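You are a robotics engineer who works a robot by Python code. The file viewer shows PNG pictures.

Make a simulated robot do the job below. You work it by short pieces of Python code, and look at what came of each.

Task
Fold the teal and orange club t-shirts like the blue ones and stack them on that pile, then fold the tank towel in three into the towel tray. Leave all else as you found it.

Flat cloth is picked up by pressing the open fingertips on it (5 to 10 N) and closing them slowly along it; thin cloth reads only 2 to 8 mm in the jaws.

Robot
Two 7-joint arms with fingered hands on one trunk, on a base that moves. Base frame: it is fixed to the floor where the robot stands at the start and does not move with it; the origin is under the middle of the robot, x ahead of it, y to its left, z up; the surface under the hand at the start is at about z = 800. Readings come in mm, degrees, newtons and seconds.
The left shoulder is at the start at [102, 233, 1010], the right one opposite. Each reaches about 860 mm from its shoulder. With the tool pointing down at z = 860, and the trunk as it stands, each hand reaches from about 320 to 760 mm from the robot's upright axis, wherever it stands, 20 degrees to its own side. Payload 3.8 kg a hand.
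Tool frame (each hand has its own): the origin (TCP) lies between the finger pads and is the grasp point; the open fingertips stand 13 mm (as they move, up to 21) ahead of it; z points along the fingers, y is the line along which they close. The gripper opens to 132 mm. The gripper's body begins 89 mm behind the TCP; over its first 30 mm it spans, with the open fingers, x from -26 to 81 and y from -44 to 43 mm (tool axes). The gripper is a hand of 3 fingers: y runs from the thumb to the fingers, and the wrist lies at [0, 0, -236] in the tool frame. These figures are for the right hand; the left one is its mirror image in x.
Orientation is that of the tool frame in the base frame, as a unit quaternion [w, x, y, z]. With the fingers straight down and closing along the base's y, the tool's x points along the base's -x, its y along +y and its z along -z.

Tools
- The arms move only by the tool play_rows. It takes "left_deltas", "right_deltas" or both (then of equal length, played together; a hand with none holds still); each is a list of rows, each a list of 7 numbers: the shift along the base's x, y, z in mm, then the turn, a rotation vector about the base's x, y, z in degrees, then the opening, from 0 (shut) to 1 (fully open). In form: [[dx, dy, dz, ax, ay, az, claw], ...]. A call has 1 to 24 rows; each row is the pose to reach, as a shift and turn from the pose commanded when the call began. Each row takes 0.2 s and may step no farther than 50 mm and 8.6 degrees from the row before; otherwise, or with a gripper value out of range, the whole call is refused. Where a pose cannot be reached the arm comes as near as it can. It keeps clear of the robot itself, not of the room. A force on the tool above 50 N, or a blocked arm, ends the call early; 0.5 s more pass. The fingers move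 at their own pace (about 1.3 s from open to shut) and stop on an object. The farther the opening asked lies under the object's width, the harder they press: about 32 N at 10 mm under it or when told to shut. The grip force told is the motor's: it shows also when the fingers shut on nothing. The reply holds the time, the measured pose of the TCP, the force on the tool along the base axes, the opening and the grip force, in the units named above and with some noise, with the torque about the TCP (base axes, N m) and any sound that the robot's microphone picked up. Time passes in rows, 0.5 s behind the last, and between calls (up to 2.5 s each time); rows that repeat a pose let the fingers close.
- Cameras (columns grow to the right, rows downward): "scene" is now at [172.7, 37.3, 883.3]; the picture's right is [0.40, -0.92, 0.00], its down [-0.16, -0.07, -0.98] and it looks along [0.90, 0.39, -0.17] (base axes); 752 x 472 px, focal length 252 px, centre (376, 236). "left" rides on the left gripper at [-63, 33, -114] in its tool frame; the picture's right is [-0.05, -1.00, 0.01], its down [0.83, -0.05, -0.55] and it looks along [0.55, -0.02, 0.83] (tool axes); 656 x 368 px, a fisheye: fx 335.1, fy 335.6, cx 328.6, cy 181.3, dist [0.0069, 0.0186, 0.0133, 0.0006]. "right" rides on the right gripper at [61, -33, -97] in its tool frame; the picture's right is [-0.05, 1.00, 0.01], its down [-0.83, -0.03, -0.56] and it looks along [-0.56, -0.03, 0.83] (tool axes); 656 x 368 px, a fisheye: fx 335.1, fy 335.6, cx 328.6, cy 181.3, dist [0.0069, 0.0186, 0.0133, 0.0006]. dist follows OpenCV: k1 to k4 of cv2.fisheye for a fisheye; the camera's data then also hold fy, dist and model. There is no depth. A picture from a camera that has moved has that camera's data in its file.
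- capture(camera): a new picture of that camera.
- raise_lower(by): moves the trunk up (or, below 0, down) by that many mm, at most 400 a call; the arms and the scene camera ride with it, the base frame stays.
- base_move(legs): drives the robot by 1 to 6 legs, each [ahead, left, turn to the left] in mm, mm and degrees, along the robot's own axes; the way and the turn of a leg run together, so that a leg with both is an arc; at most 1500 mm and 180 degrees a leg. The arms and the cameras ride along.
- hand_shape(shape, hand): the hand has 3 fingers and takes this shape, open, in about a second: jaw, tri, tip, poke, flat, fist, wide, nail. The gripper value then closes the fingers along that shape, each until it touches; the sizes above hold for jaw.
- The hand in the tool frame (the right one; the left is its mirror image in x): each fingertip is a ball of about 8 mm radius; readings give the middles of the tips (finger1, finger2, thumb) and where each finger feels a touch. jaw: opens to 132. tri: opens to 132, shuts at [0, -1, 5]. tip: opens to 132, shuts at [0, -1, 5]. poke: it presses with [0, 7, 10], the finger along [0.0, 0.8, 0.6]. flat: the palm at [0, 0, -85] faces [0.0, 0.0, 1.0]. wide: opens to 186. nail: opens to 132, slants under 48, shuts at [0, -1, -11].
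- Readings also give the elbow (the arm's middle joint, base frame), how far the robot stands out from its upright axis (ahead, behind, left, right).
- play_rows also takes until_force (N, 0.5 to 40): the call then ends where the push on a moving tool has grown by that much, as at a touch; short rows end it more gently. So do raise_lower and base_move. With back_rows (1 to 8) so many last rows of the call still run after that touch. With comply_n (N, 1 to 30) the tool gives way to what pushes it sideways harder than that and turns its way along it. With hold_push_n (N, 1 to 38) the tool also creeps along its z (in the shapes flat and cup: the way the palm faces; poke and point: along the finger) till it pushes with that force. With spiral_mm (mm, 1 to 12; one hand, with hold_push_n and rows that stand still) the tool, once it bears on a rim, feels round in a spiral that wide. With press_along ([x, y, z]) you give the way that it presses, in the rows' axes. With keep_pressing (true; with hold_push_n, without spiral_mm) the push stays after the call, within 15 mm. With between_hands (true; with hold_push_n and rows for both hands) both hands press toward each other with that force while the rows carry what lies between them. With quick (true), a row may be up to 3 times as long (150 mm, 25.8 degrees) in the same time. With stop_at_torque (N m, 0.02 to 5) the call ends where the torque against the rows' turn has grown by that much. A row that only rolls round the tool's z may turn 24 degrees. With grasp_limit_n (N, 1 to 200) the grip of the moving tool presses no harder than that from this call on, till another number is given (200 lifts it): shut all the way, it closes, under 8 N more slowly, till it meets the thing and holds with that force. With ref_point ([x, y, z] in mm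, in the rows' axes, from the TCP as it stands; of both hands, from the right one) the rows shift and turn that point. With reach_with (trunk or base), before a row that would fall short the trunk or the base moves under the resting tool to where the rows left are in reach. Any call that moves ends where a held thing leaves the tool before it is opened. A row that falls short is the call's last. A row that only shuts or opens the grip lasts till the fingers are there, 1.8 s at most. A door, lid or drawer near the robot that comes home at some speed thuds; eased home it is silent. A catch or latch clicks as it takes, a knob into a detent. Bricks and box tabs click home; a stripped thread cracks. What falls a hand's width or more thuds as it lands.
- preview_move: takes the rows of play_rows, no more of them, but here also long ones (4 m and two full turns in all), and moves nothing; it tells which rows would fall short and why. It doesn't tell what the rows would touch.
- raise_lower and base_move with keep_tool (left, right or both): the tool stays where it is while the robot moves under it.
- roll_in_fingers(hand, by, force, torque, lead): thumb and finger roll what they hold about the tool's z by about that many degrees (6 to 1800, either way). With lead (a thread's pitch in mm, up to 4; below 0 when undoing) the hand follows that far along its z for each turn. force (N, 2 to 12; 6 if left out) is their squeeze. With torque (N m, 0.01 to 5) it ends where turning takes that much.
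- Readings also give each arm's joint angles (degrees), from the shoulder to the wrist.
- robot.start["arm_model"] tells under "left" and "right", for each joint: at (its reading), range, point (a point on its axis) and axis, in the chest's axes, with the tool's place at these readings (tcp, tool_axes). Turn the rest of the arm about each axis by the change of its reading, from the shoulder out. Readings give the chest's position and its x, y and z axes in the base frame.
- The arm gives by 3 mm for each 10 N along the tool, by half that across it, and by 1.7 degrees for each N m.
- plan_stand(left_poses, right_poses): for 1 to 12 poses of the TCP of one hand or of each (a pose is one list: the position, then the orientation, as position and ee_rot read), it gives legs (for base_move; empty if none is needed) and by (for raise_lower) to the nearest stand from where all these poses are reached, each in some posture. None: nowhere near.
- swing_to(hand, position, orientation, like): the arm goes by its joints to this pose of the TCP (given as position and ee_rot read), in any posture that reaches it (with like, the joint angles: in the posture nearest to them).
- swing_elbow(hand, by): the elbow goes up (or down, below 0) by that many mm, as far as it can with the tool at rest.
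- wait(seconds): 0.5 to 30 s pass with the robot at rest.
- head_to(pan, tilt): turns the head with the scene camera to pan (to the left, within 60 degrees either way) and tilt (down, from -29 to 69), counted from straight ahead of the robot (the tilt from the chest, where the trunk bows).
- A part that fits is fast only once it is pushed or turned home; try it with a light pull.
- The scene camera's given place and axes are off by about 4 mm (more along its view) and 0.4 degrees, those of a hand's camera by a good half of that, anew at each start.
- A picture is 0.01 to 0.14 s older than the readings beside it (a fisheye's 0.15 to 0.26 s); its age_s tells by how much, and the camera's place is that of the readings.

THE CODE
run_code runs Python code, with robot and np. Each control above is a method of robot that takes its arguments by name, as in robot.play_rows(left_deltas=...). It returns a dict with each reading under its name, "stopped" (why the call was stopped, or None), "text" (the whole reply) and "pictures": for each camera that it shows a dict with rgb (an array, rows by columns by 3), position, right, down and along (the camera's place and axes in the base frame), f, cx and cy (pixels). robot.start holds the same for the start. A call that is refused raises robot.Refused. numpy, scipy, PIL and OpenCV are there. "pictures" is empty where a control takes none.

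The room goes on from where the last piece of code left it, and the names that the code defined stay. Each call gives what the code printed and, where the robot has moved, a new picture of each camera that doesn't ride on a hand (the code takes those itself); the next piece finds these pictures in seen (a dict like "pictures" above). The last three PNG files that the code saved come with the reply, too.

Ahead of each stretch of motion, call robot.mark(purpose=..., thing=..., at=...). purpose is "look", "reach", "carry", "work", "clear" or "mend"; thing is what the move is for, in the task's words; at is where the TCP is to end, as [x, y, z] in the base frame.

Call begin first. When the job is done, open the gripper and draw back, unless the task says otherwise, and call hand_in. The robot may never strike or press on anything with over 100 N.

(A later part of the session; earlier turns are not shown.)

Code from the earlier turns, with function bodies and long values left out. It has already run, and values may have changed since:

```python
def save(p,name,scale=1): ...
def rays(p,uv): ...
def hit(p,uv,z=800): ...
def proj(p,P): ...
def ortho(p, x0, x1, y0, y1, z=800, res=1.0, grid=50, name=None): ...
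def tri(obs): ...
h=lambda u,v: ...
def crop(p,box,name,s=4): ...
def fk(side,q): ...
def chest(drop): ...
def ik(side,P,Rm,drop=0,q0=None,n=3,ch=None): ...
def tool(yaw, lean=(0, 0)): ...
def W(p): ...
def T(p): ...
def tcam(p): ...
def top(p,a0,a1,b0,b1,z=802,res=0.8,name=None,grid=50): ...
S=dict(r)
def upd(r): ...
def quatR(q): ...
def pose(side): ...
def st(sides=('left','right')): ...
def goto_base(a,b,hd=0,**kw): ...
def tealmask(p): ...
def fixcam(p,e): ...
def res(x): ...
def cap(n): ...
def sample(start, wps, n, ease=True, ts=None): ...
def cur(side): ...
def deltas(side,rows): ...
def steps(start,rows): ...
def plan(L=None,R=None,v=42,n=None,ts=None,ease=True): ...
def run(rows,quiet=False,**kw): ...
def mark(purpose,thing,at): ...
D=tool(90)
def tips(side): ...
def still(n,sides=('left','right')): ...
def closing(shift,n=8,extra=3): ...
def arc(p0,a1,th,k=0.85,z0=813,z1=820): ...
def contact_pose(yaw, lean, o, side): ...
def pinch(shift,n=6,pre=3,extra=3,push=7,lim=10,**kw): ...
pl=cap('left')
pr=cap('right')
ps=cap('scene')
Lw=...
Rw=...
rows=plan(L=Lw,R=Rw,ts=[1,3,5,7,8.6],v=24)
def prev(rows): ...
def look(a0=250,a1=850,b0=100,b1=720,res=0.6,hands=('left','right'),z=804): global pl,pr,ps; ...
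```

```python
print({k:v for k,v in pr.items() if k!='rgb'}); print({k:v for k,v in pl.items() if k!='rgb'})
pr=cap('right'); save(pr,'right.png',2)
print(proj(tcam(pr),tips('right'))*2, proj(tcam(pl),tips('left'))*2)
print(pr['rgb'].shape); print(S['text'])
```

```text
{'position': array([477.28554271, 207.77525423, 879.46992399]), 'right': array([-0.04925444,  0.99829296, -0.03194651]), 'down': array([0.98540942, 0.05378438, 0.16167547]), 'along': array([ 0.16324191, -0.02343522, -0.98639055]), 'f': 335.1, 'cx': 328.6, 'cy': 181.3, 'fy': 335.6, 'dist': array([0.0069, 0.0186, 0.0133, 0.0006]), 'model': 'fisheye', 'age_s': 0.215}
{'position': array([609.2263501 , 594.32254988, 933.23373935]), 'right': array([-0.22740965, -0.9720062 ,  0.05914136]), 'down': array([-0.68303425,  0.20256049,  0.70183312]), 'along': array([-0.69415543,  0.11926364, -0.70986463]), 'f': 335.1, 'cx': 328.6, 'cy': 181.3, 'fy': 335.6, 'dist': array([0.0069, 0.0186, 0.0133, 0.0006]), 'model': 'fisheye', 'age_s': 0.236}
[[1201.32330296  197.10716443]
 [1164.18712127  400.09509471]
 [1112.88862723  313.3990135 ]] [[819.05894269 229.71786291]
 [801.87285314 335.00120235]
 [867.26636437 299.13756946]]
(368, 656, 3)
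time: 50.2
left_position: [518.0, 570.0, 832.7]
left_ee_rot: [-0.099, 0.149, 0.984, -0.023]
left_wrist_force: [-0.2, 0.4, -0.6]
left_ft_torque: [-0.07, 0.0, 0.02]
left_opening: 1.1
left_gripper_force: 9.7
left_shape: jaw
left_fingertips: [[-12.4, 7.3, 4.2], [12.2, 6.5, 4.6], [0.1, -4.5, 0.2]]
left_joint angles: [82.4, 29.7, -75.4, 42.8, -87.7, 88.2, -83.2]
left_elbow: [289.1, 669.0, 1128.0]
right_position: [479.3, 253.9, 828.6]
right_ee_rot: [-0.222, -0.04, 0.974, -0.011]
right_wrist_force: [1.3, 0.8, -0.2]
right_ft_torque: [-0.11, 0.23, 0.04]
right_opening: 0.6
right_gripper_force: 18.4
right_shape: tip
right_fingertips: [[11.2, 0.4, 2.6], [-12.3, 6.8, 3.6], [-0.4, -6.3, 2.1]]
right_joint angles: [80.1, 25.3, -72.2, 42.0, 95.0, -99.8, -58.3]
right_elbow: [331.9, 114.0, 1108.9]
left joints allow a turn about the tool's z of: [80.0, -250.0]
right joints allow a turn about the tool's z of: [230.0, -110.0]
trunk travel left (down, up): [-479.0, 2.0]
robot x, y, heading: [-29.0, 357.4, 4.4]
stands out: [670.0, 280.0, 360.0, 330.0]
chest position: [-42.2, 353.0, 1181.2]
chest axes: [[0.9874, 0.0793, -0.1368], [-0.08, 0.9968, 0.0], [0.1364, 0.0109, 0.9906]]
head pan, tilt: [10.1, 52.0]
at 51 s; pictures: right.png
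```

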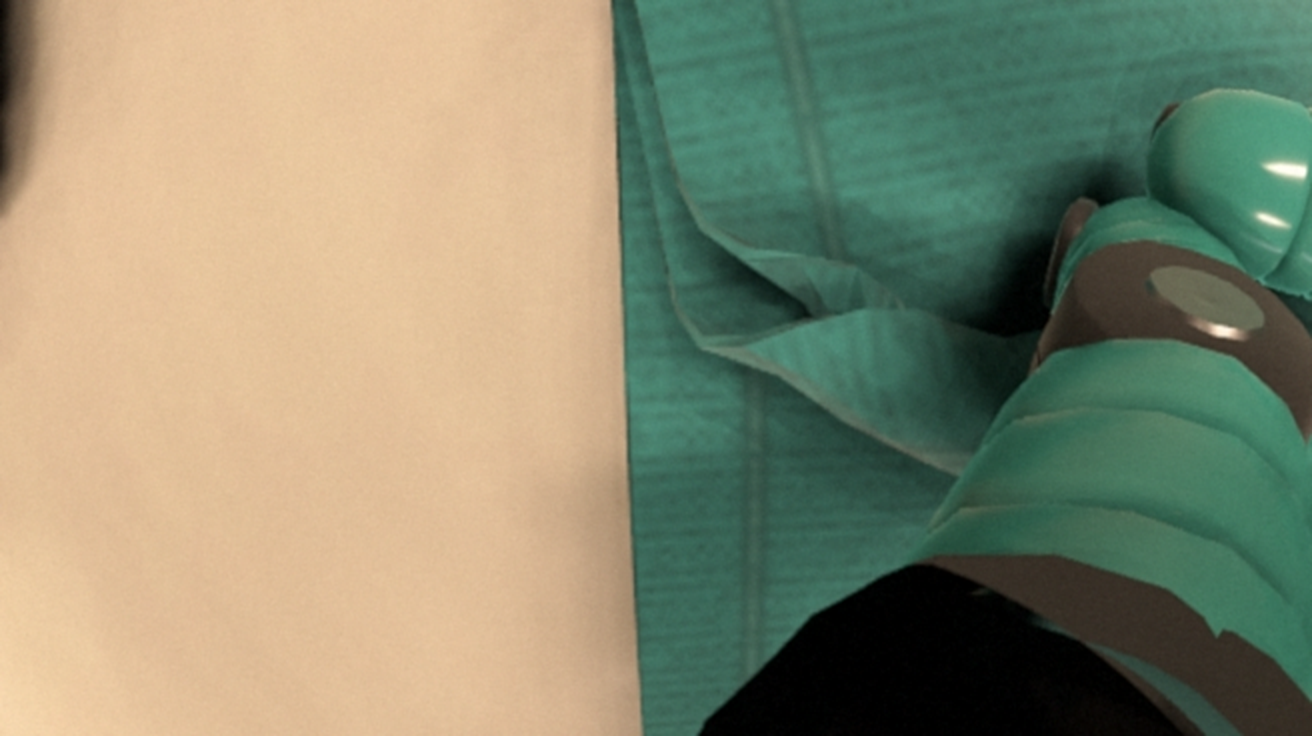

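```python
mark('mend','teal t-shirt: open the flap and draw the shirt nearer',[197,520,838])
Lw=[([500,524,876],tool(76,(-10,0)),0),([420,522,892],tool(84,(-6,0)),0),([340,520,868],tool(90,(-4,0)),0),([280,520,845],tool(90,(-6,0)),0),([197,520,838],tool(90,(-14,0)),0)]
Rw=[([465,212,856],tool(90,(-18,0)),0),([425,210,866],tool(90,(-10,0)),0),([385,208,854],tool(90,(-4,0)),0),([352,207,835],D,0),([268,207,830],tool(90,(-3,0)),0)]
rows=plan(L=Lw,R=Rw,ts=[2,4,6,7.6,11],v=26); r=prev(rows)
if 'every row is in reach' in r['text']:
    run(rows); print(S['left_fingertips'],S['right_fingertips']); look(a0=150,a1=780)
```

```text
preview 23 rows: every row is in reach
left joints allow a turn about the tool's z of: [180.0, -170.0]
right joints allow a turn about the tool's z of: [180.0, -180.0]
t 55.5 stopped None base [-29.0, 357.4, 4.4]
left [196.3 520.1 838.4] yaw 90.3 z [-0.24 -0.   -0.97] F [0.  0.4 0.3] open 0.5 grip 10.1 q [67, 61, -81, 140, -101, 80, 3]
right [267.5 206.6 829.4] yaw 90.0 z [-0.06  0.   -1.  ] F [ 0.5  0.2 -0.1] open 0.6 grip 17.8 q [65, 56, -77, 134, 70, -84, 1]
[[-12.4, 7.3, 4.2], [12.2, 6.5, 4.6], [0.1, -4.5, 0.2]] [[11.2, 0.4, 2.6], [-12.3, 6.8, 3.6], [-0.4, -6.3, 2.1]]
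at 56 s; pictures: scene, left.png, right.png, a.png
```

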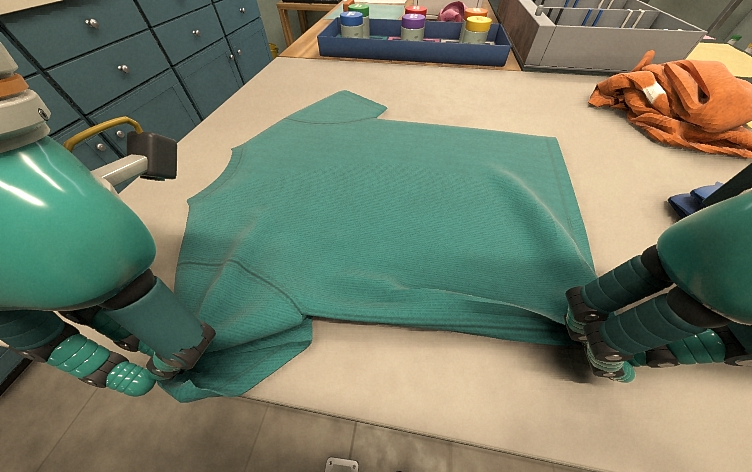

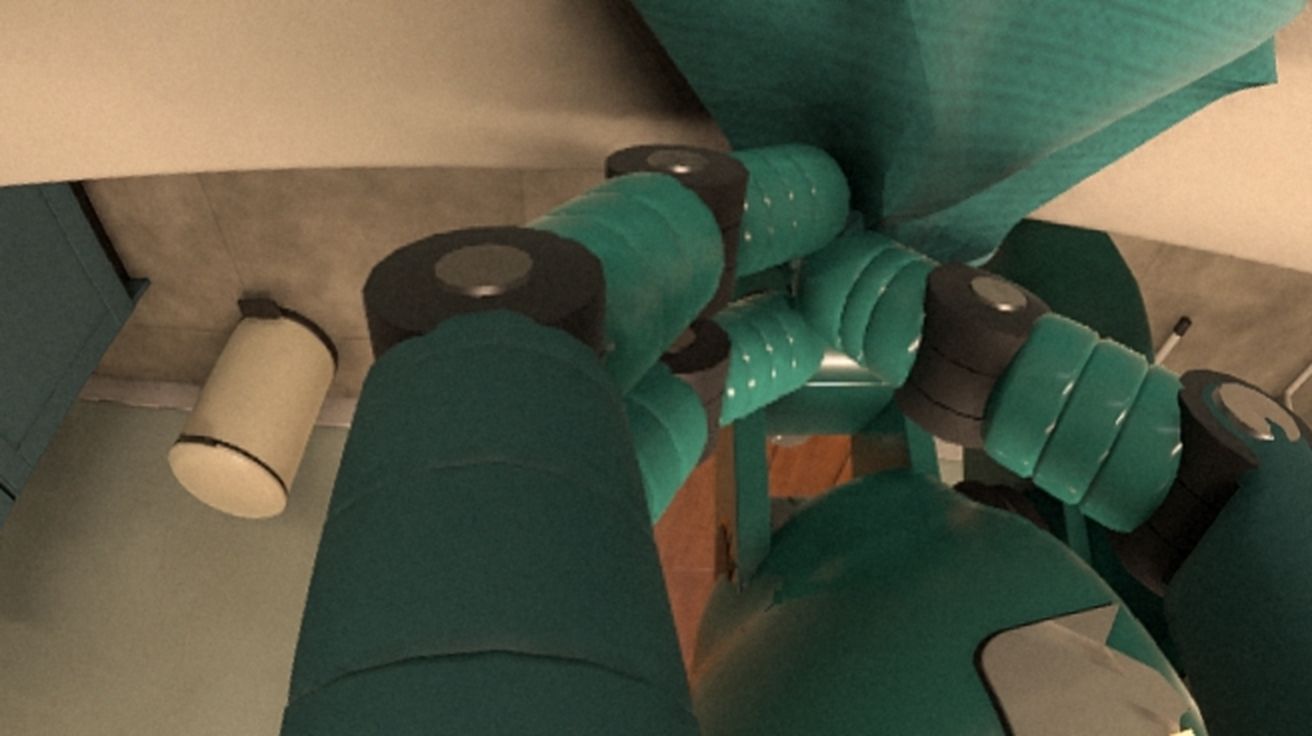

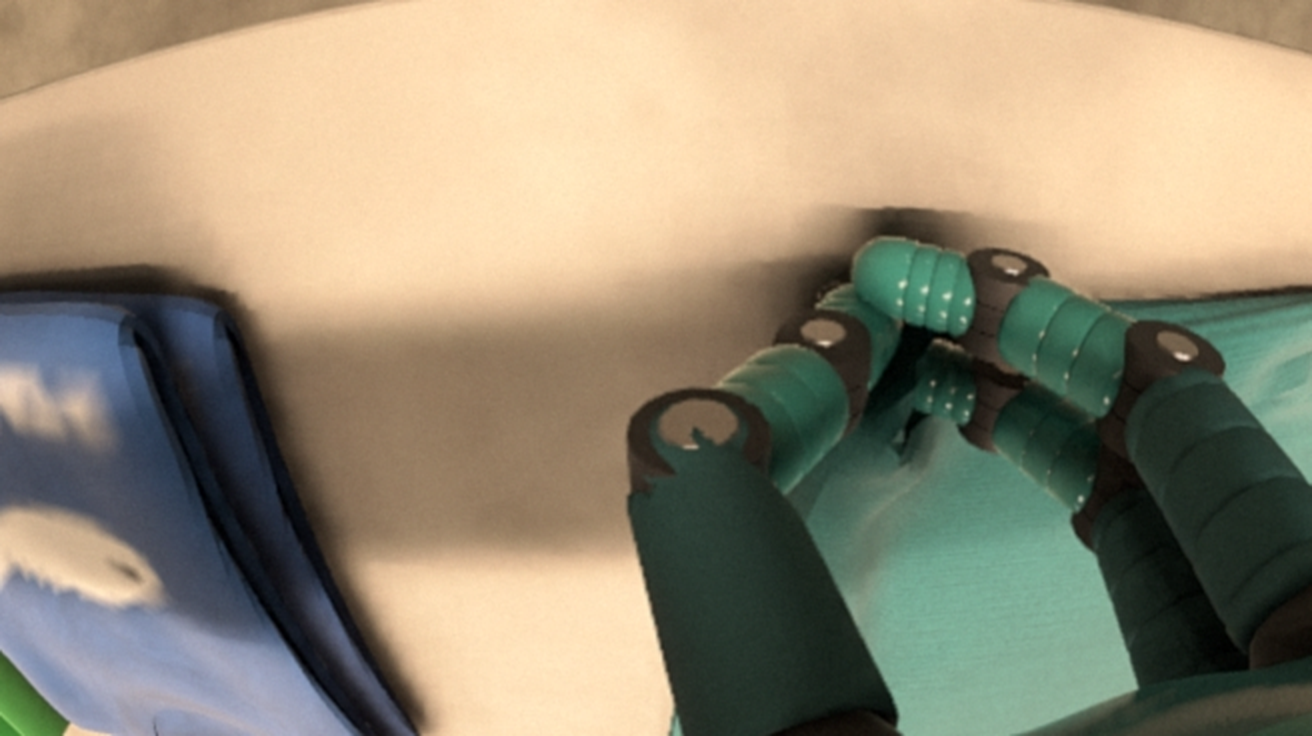

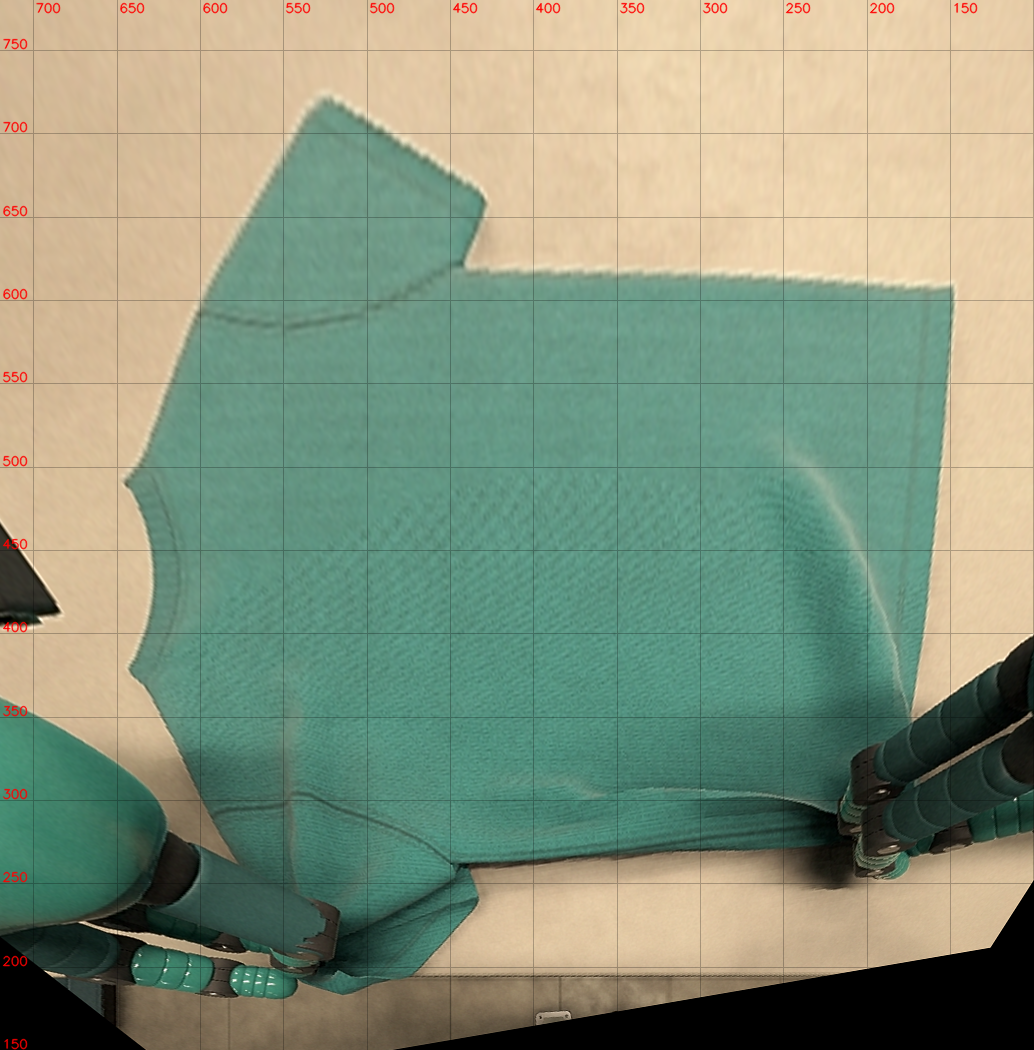

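```python
mark('mend','teal t-shirt: let go of the bunched hem corner',[270,190,870])
run(plan(R=[([262,200,821],tool(90,(-2,0)),0),([260,192,821],tool(90,(-2,0)),35),([260,188,835],tool(90,(0,0)),55)],ts=[2,5,7],n=7),quiet=True)
rows=plan(R=[([264,188,865],tool(110),50),([272,185,872],tool(180),40)]); prev(rows)
look(a0=150,a1=500,b0=100,b1=450,res=0.35,hands=('right',))
```

```text
right joints allow a turn about the tool's z of: [180.0, -210.0]
preview 14 rows: every row is in reach
at 57 s; pictures: scene, right.png, a.png
```

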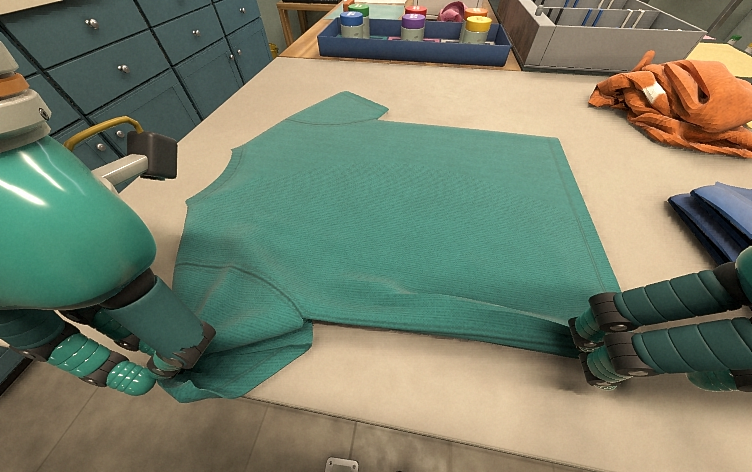

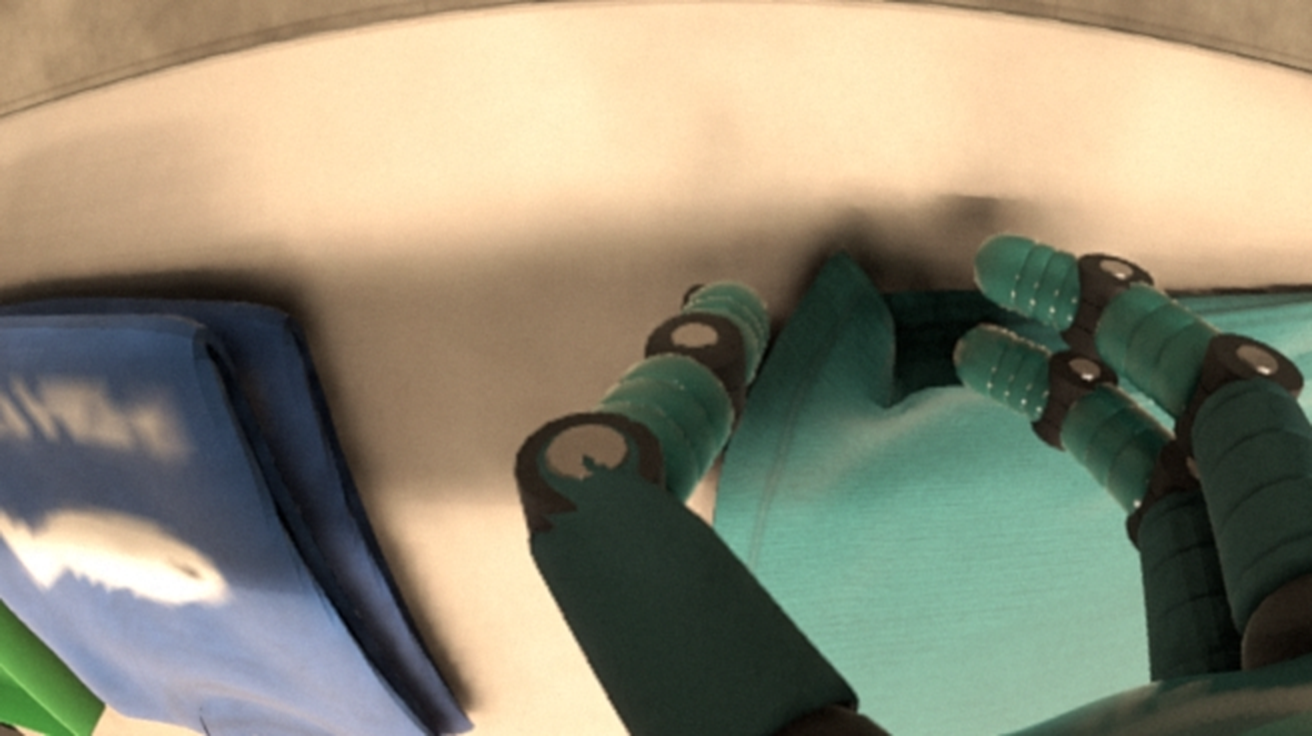

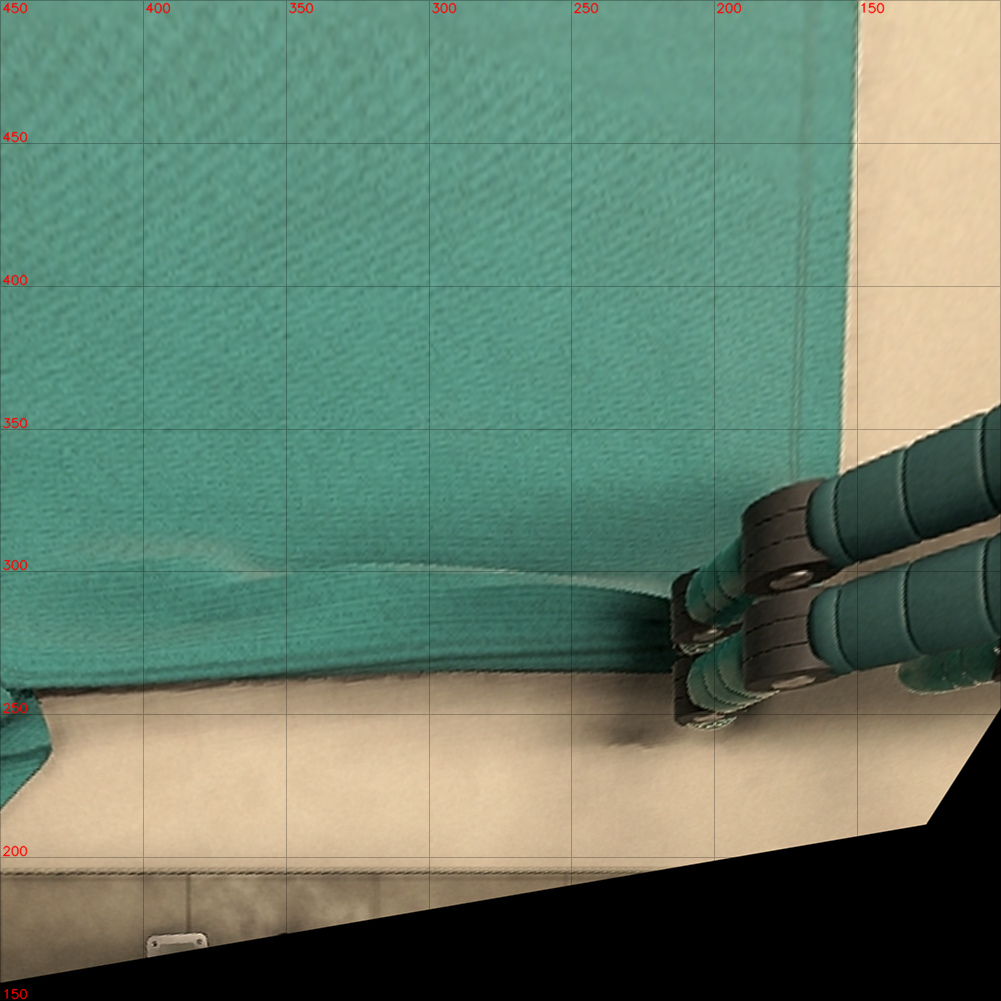

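```python
mark('mend','teal t-shirt: pinch the side edge at the hem',[268,203,815])
rows=plan(R=[([263,192,850],tool(115),45),([268,203,846],tool(175),30),([268,203,818],tool(180),28)]); r=prev(rows)
run(rows,quiet=True)
pr0=cap('right'); save(pr0,'b.png',2)
pinch({'right':[0,0,0]},n=6,pre=3,lim=15,push=7)
look(a0=150,a1=500,b0=100,b1=450,res=0.35,hands=('right',))
```

```text
preview 14 rows: every row is in reach
right joints allow a turn about the tool's z of: [280.0, -130.0]
right joints allow a turn about the tool's z of: [280.0, -130.0]
t 64.4 stopped None base [-29.0, 357.4, 4.4]
right [267.9 204.1 812.1] yaw 179.9 z [ 0.01 -0.   -1.  ] F [ 0.2 -1.3  6.5] open 7.0 grip 15.2 q [73, 57, -90, 135, 63, -76, -83]
right [[11.9, 7.8, 3.5], [-12.1, 6.7, 3.4], [-0.1, -6.3, 0.9]]
at 64 s; pictures: scene, b.png, right.png, a.png
```

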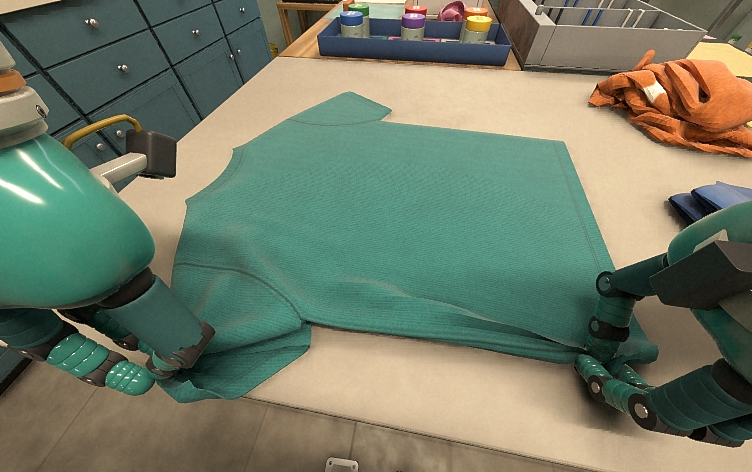

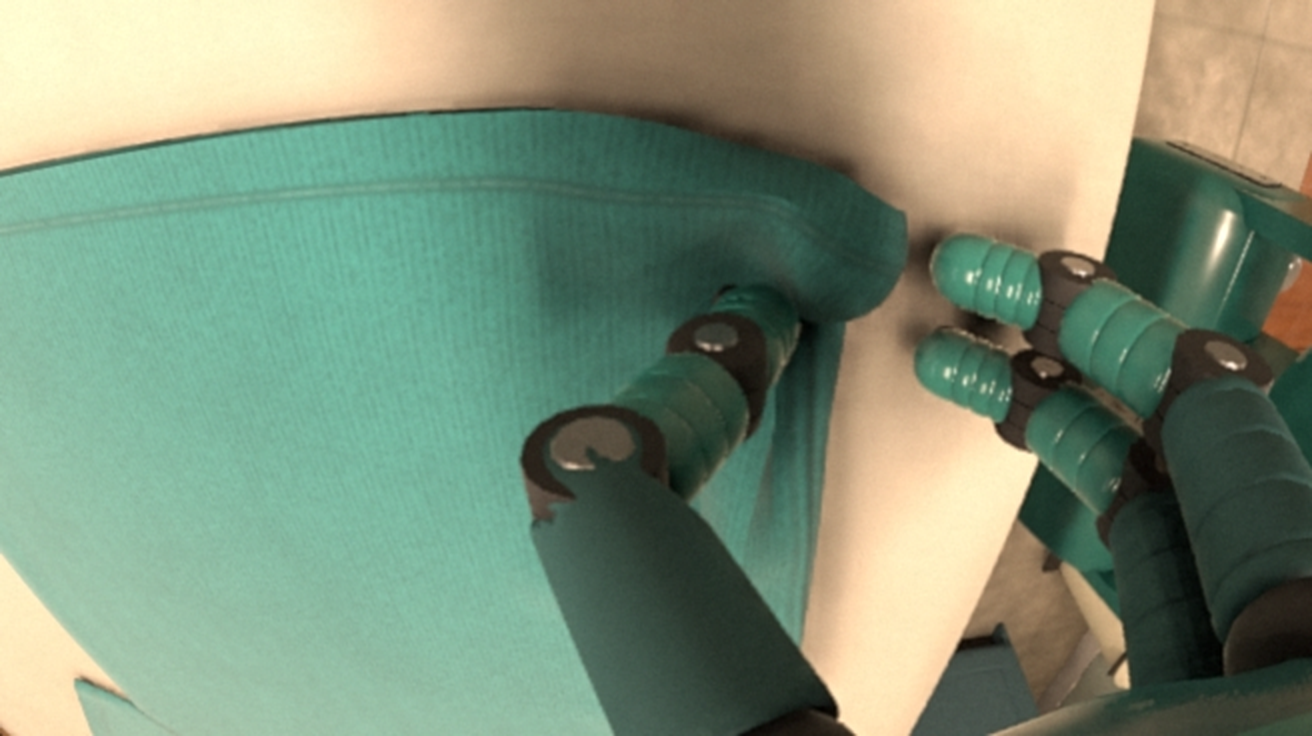

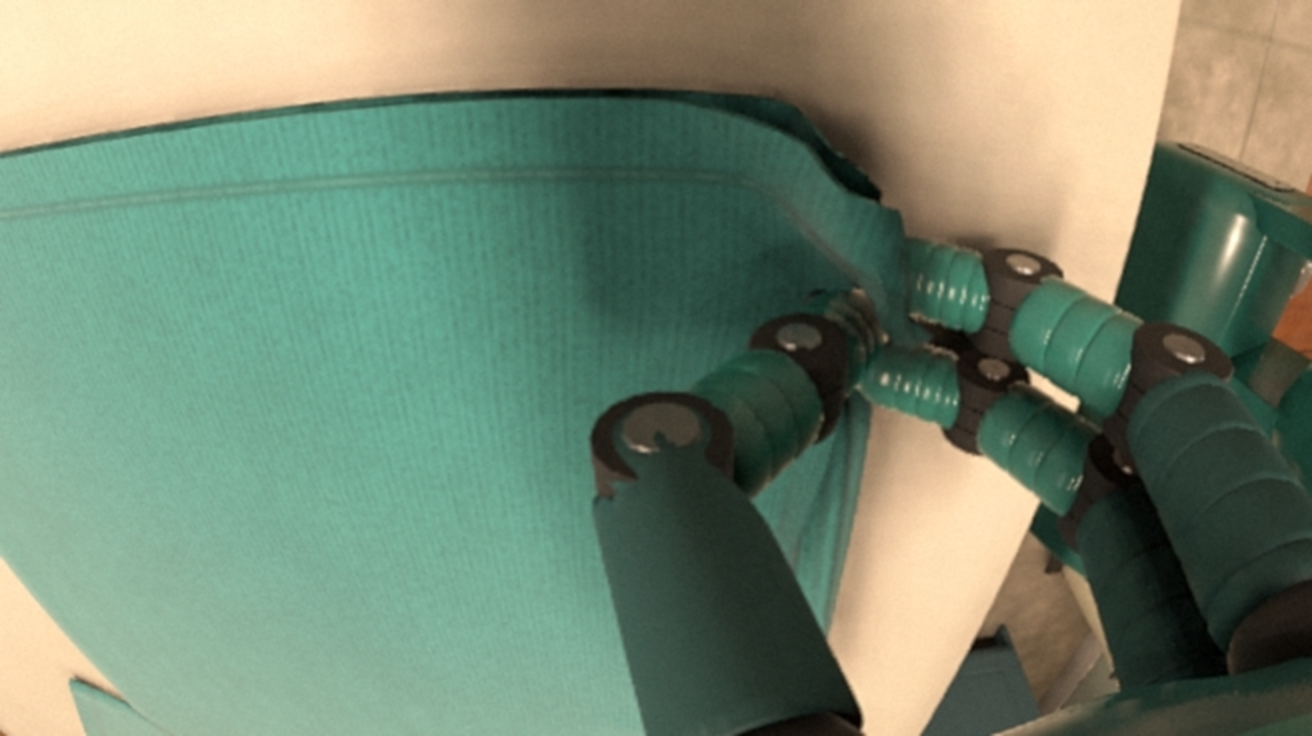

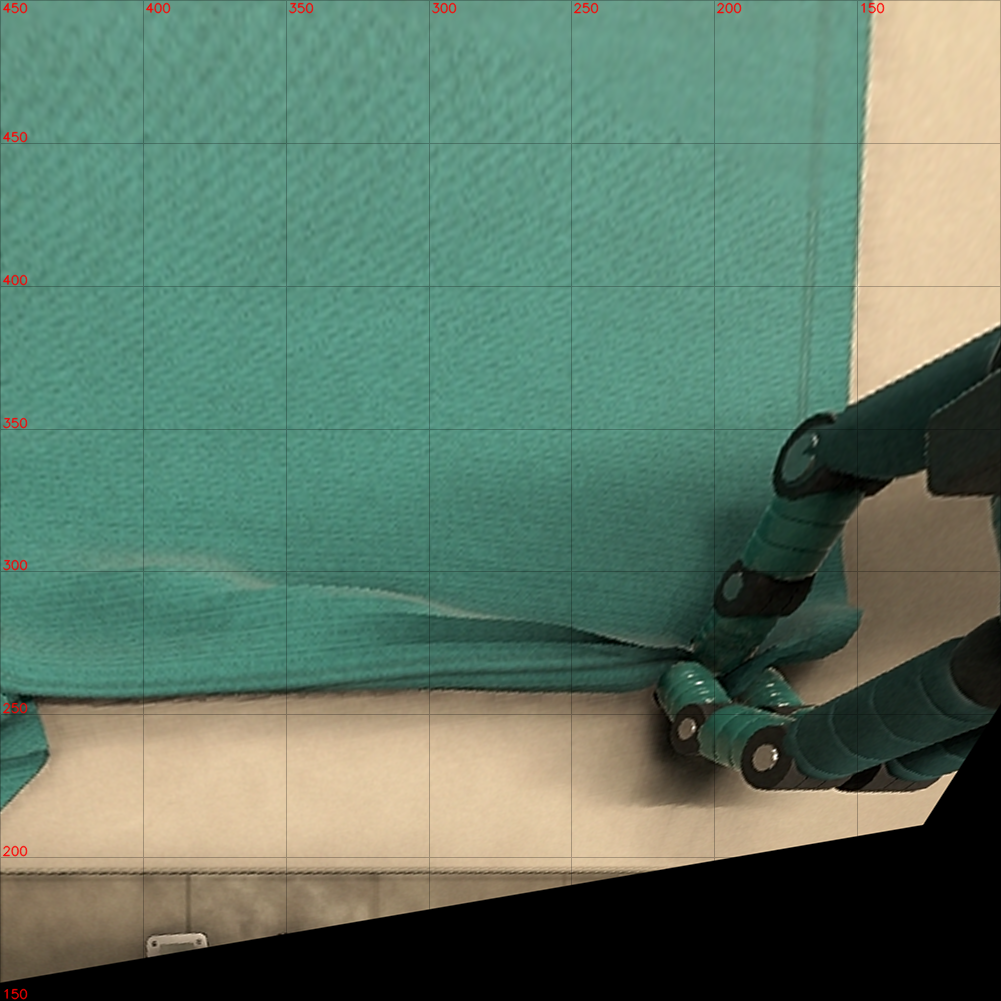

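```python
print(hit(tcam(ps),[(563,141),(381,121),(233,149),(186,200)],803).round(1))
mark('work','teal t-shirt: fold the near side in',[430,520,835])
Lw=[([215,520,880],tool(90,(-10,0)),0),([265,520,915],tool(90,(-12,0)),0),([325,520,926],tool(90,(-18,0)),0),([385,520,892],tool(90,(-27,0)),0),([430,520,836],tool(90,(-33,0)),0)]
Rw=[([274,204,840],tool(180,(0,0)),0),([295,204,860],tool(180,(-6,0)),0),([325,204,868],tool(180,(-15,0)),0),([360,204,856],tool(180,(-25,0)),0),([382,204,830],tool(180,(-33,0)),0)]
rows=plan(L=Lw,R=Rw,ts=[1,2.2,3.4,4.8,6.2],v=26); r=prev(rows)
print([round(float(np.linalg.norm(l[0]-r_[0]))) for l,r_ in zip(rows['left'],rows['right'])])
if 'every row is in reach' in r['text']:
    run(rows); print(S['left_fingertips'],S['right_fingertips']); look(a0=200,a1=760)
```

```text
[[597.6 139.2 803. ]
 [610.4 432.1 803. ]
 [489.8 641.7 803. ]
 [377.1 643.3 803. ]]
preview 16 rows: every row is in reach
[325, 325, 324, 324, 323, 322, 322, 321, 321, 320, 319, 319, 319, 319, 319, 320]
left joints allow a turn about the tool's z of: [120.0, -230.0]
right joints allow a turn about the tool's z of: [330.0, -40.0]
t 68.2 stopped None base [-29.0, 357.4, 4.4]
left [430.  520.5 835.8] yaw 89.7 z [-0.54  0.   -0.84] F [0.1 0.3 0.8] open 0.5 grip 9.6 q [77, 37, -78, 64, -75, 100, -49]
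right [381.2 203.2 828.1] yaw -179.8 z [-0.54  0.   -0.84] F [ 1.1 -0.8  0.8] open 6.6 grip 15.3 q [78, 42, -83, 79, 109, -92, -131]
[[-12.4, 7.3, 4.2], [12.2, 6.5, 4.6], [0.1, -4.5, 0.2]] [[11.9, 7.8, 3.5], [-11.6, 6.3, 3.3], [-0.1, -6.3, 0.9]]
at 68 s; pictures: scene, left.png, right.png, a.png
```

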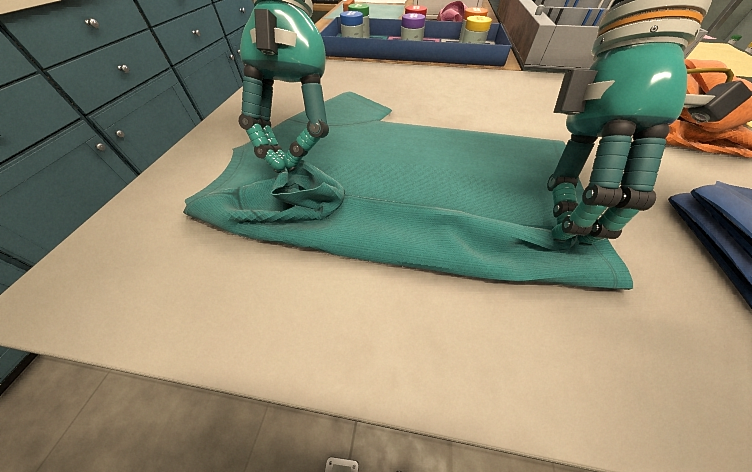

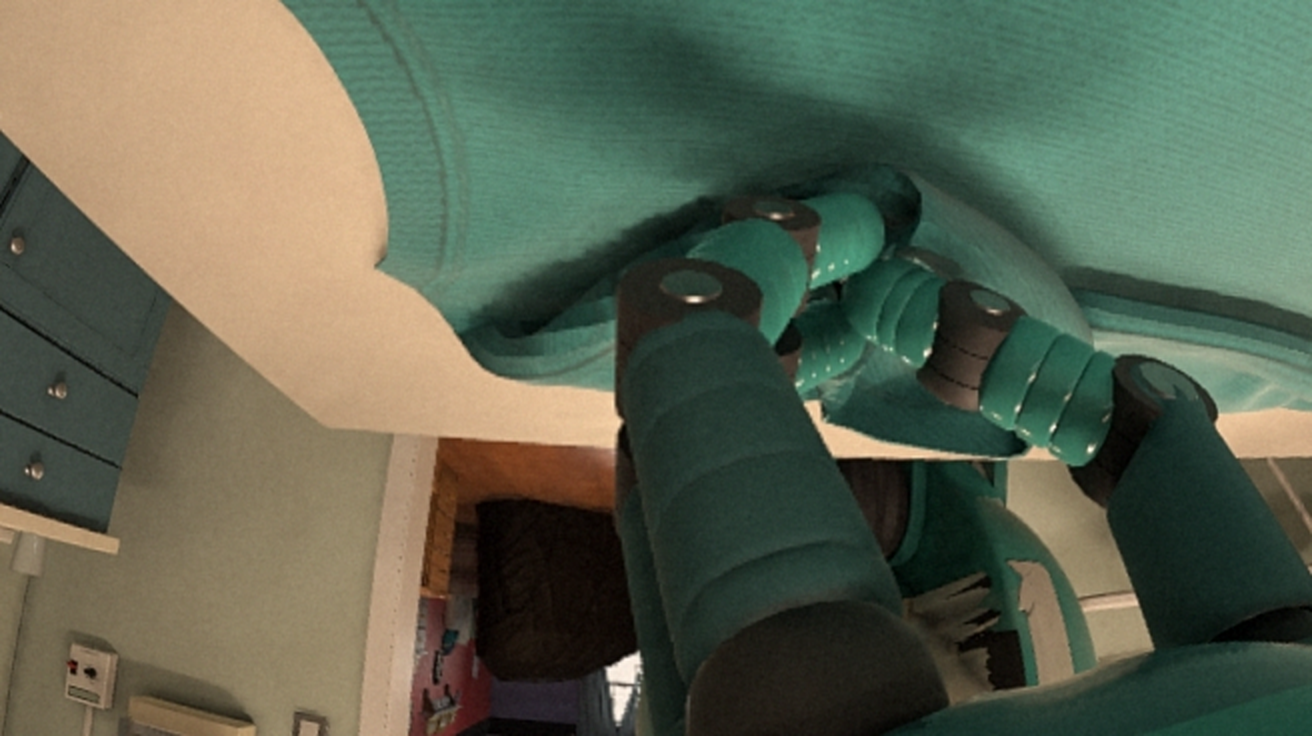

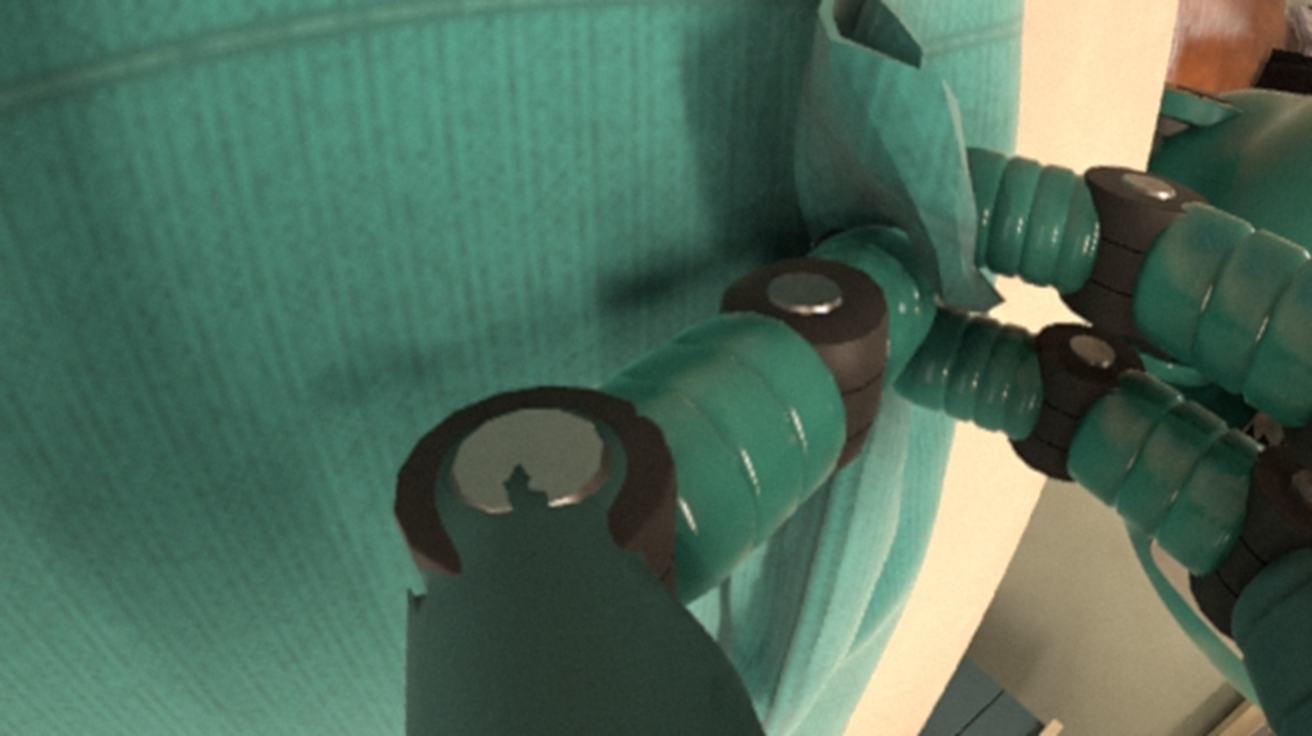

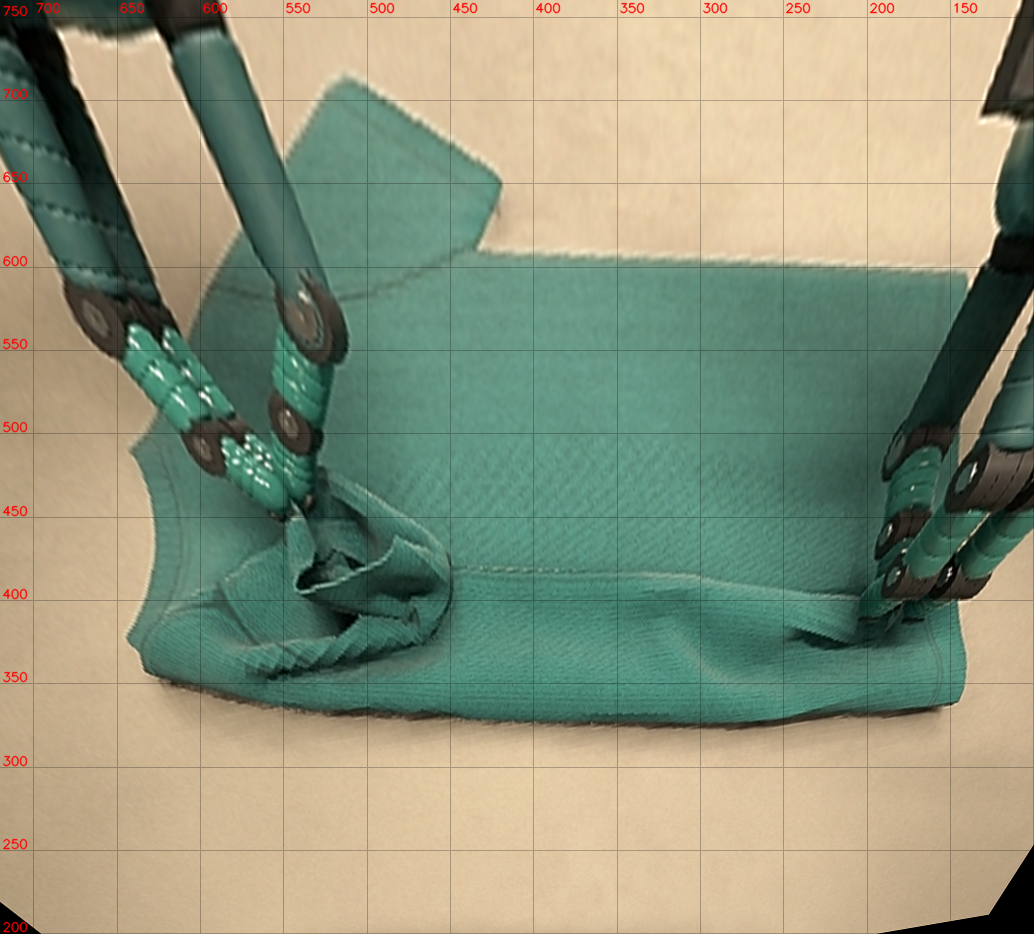

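```python
mark('clear','teal t-shirt: let go of the near flap',[490,535,900])
Lw=[([448,527,837],tool(90,(-33,0)),0),([468,536,838],tool(90,(-33,0)),0),([468,537,840],tool(90,(-30,0)),50),([475,540,865],tool(90,(-20,0)),55),([490,535,915],tool(95,(-5,0)),50)]
Rw=[([388,203,830],tool(180,(-22,0)),25),([398,203,830],tool(180,(-12,0)),40),([403,202,845],tool(180,(-8,0)),42),([420,198,875],tool(180,(-4,0)),40),([450,190,905],tool(180,(0,0)),36)]
rows=plan(L=Lw,R=Rw,ts=[2,4,7,9,12],n=13,ease=False); 
run(rows); look(a0=200,a1=760)
```

```text
left joints allow a turn about the tool's z of: [140.0, -200.0]
right joints allow a turn about the tool's z of: [280.0, -50.0]
t 71.3 stopped None base [-29.0, 357.4, 4.4]
left [489.8 534.1 914.9] yaw 95.1 z [-0.09 -0.   -1.  ] F [-0.1  0.3 -0.1] open 49.9 grip 0.0 q [84, 52, -74, 88, -87, 87, -32]
right [451.  189.8 904.8] yaw 179.9 z [-0. -0. -1.] F [-0.5 -0.8  0.8] open 36.0 grip 0.2 q [86, 56, -80, 103, 90, -79, -116]
at 71 s; pictures: scene, left.png, right.png, a.png
```

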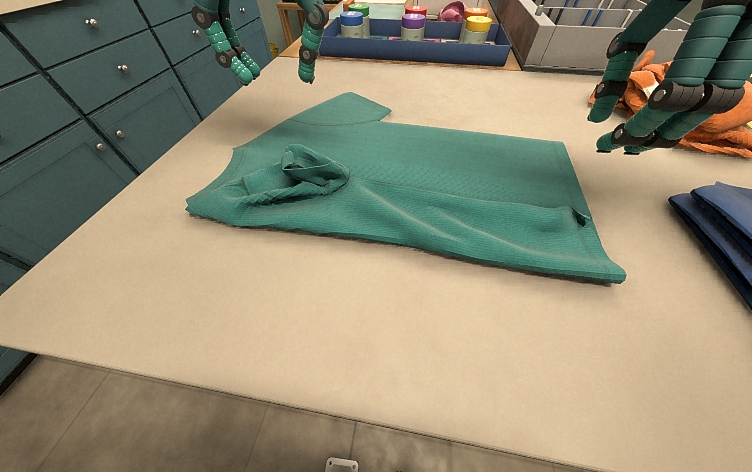

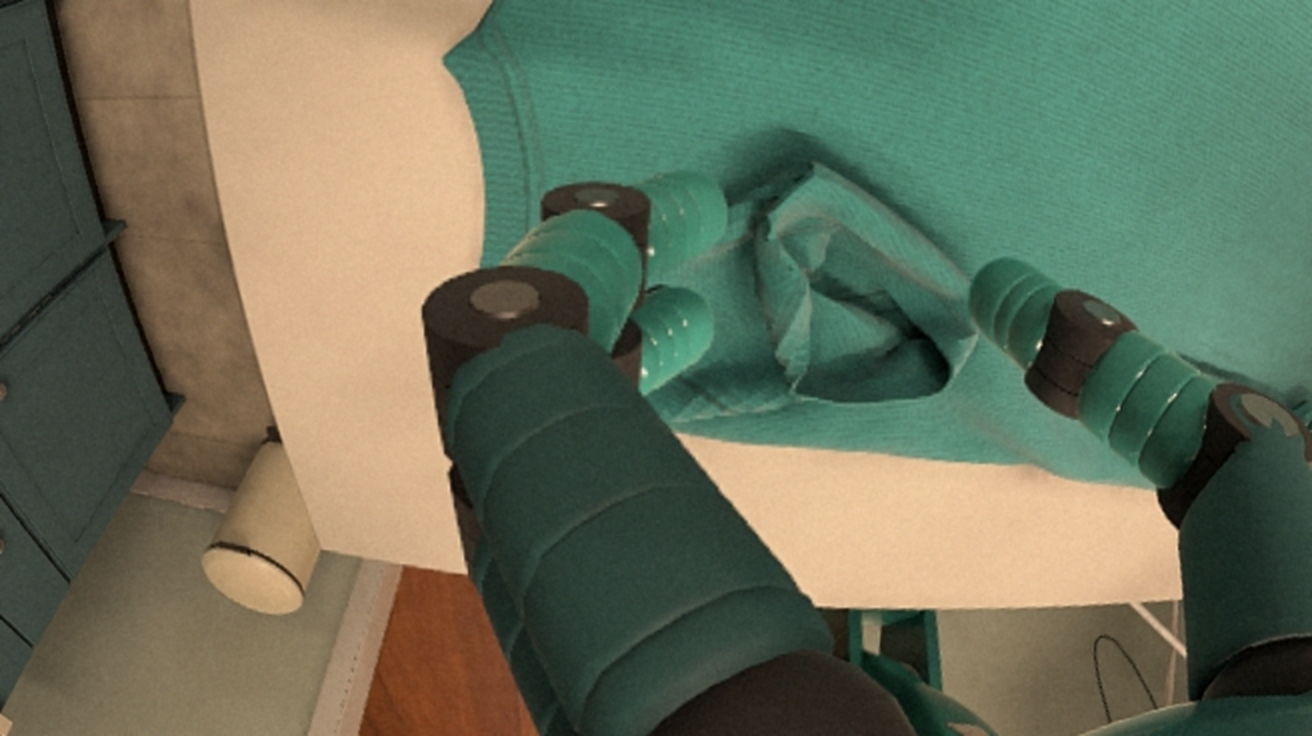

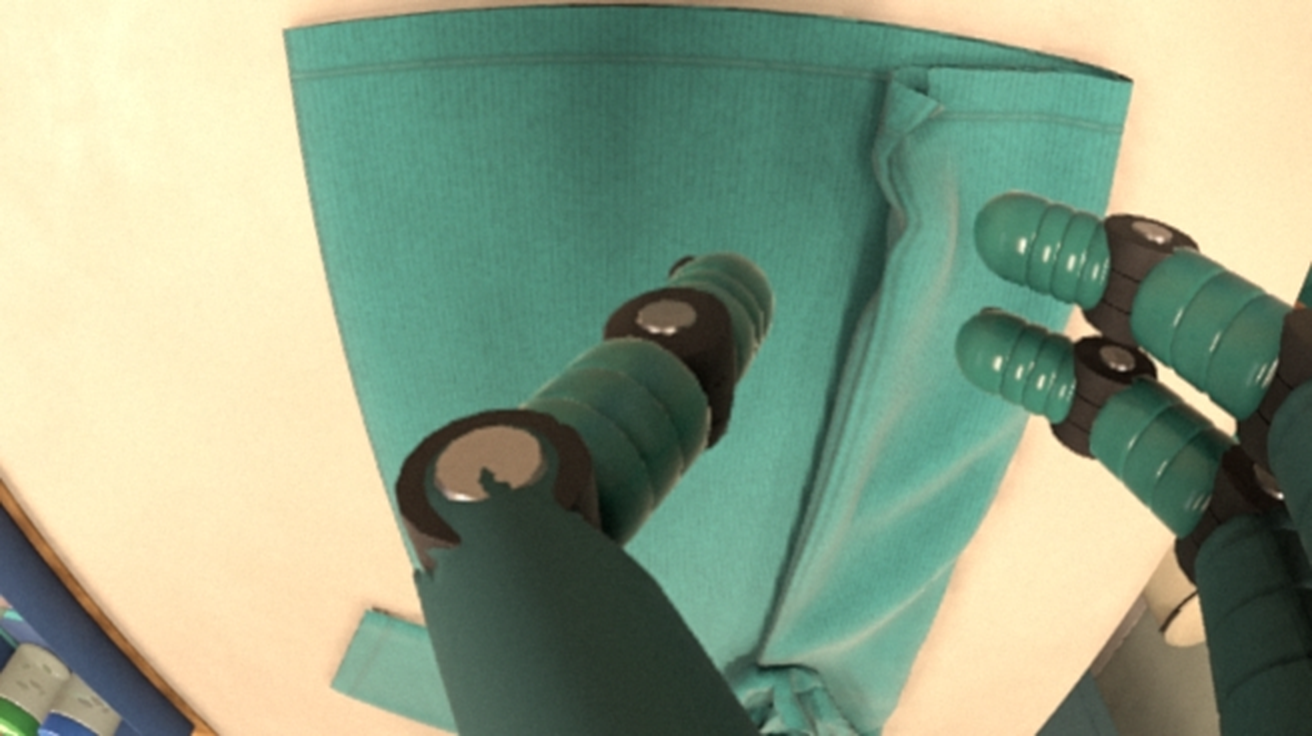

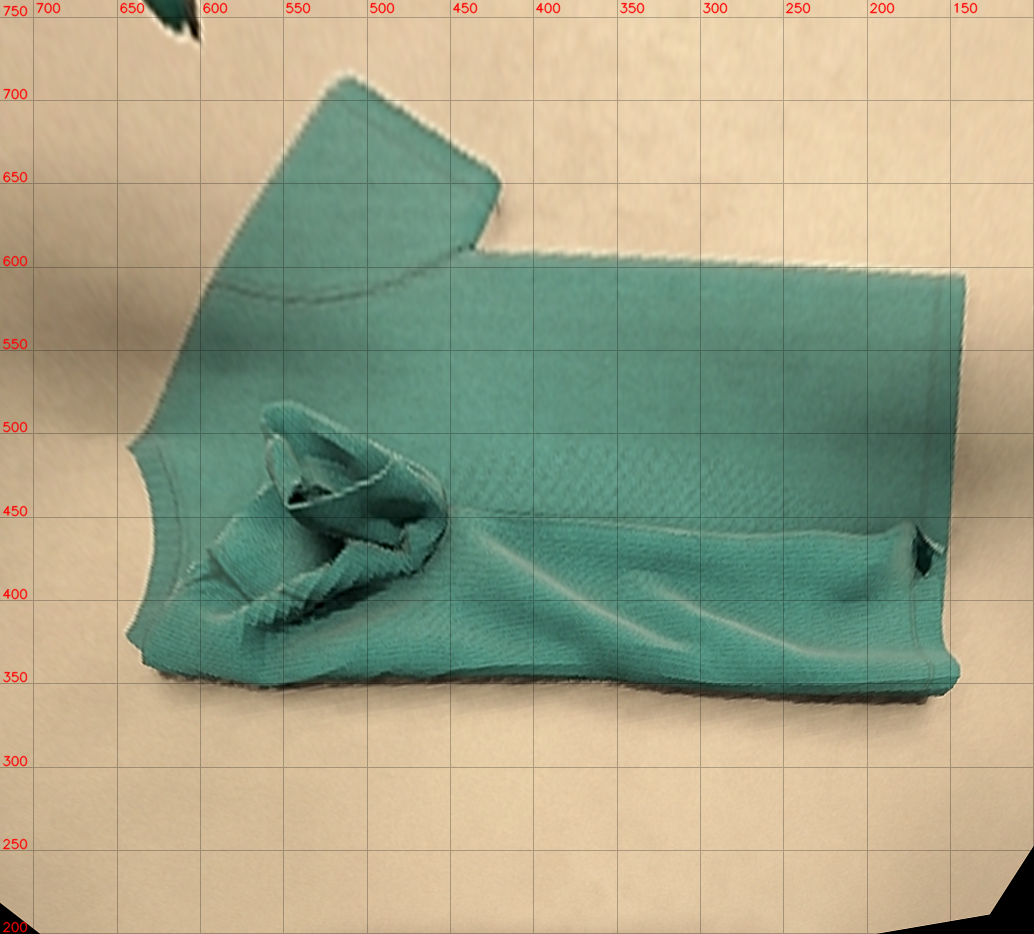

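```python
crop(ps,(200,125,380,235),'b.png',7)
crop(pl,(300,50,540,240),'c.png',5)
tS,tL=tcam(ps),tcam(pl)
top(pl,330,580,400,660,z=825,res=0.28,name='a.png',grid=25)
```

```text
at 71 s; pictures: b.png, c.png, a.png
```

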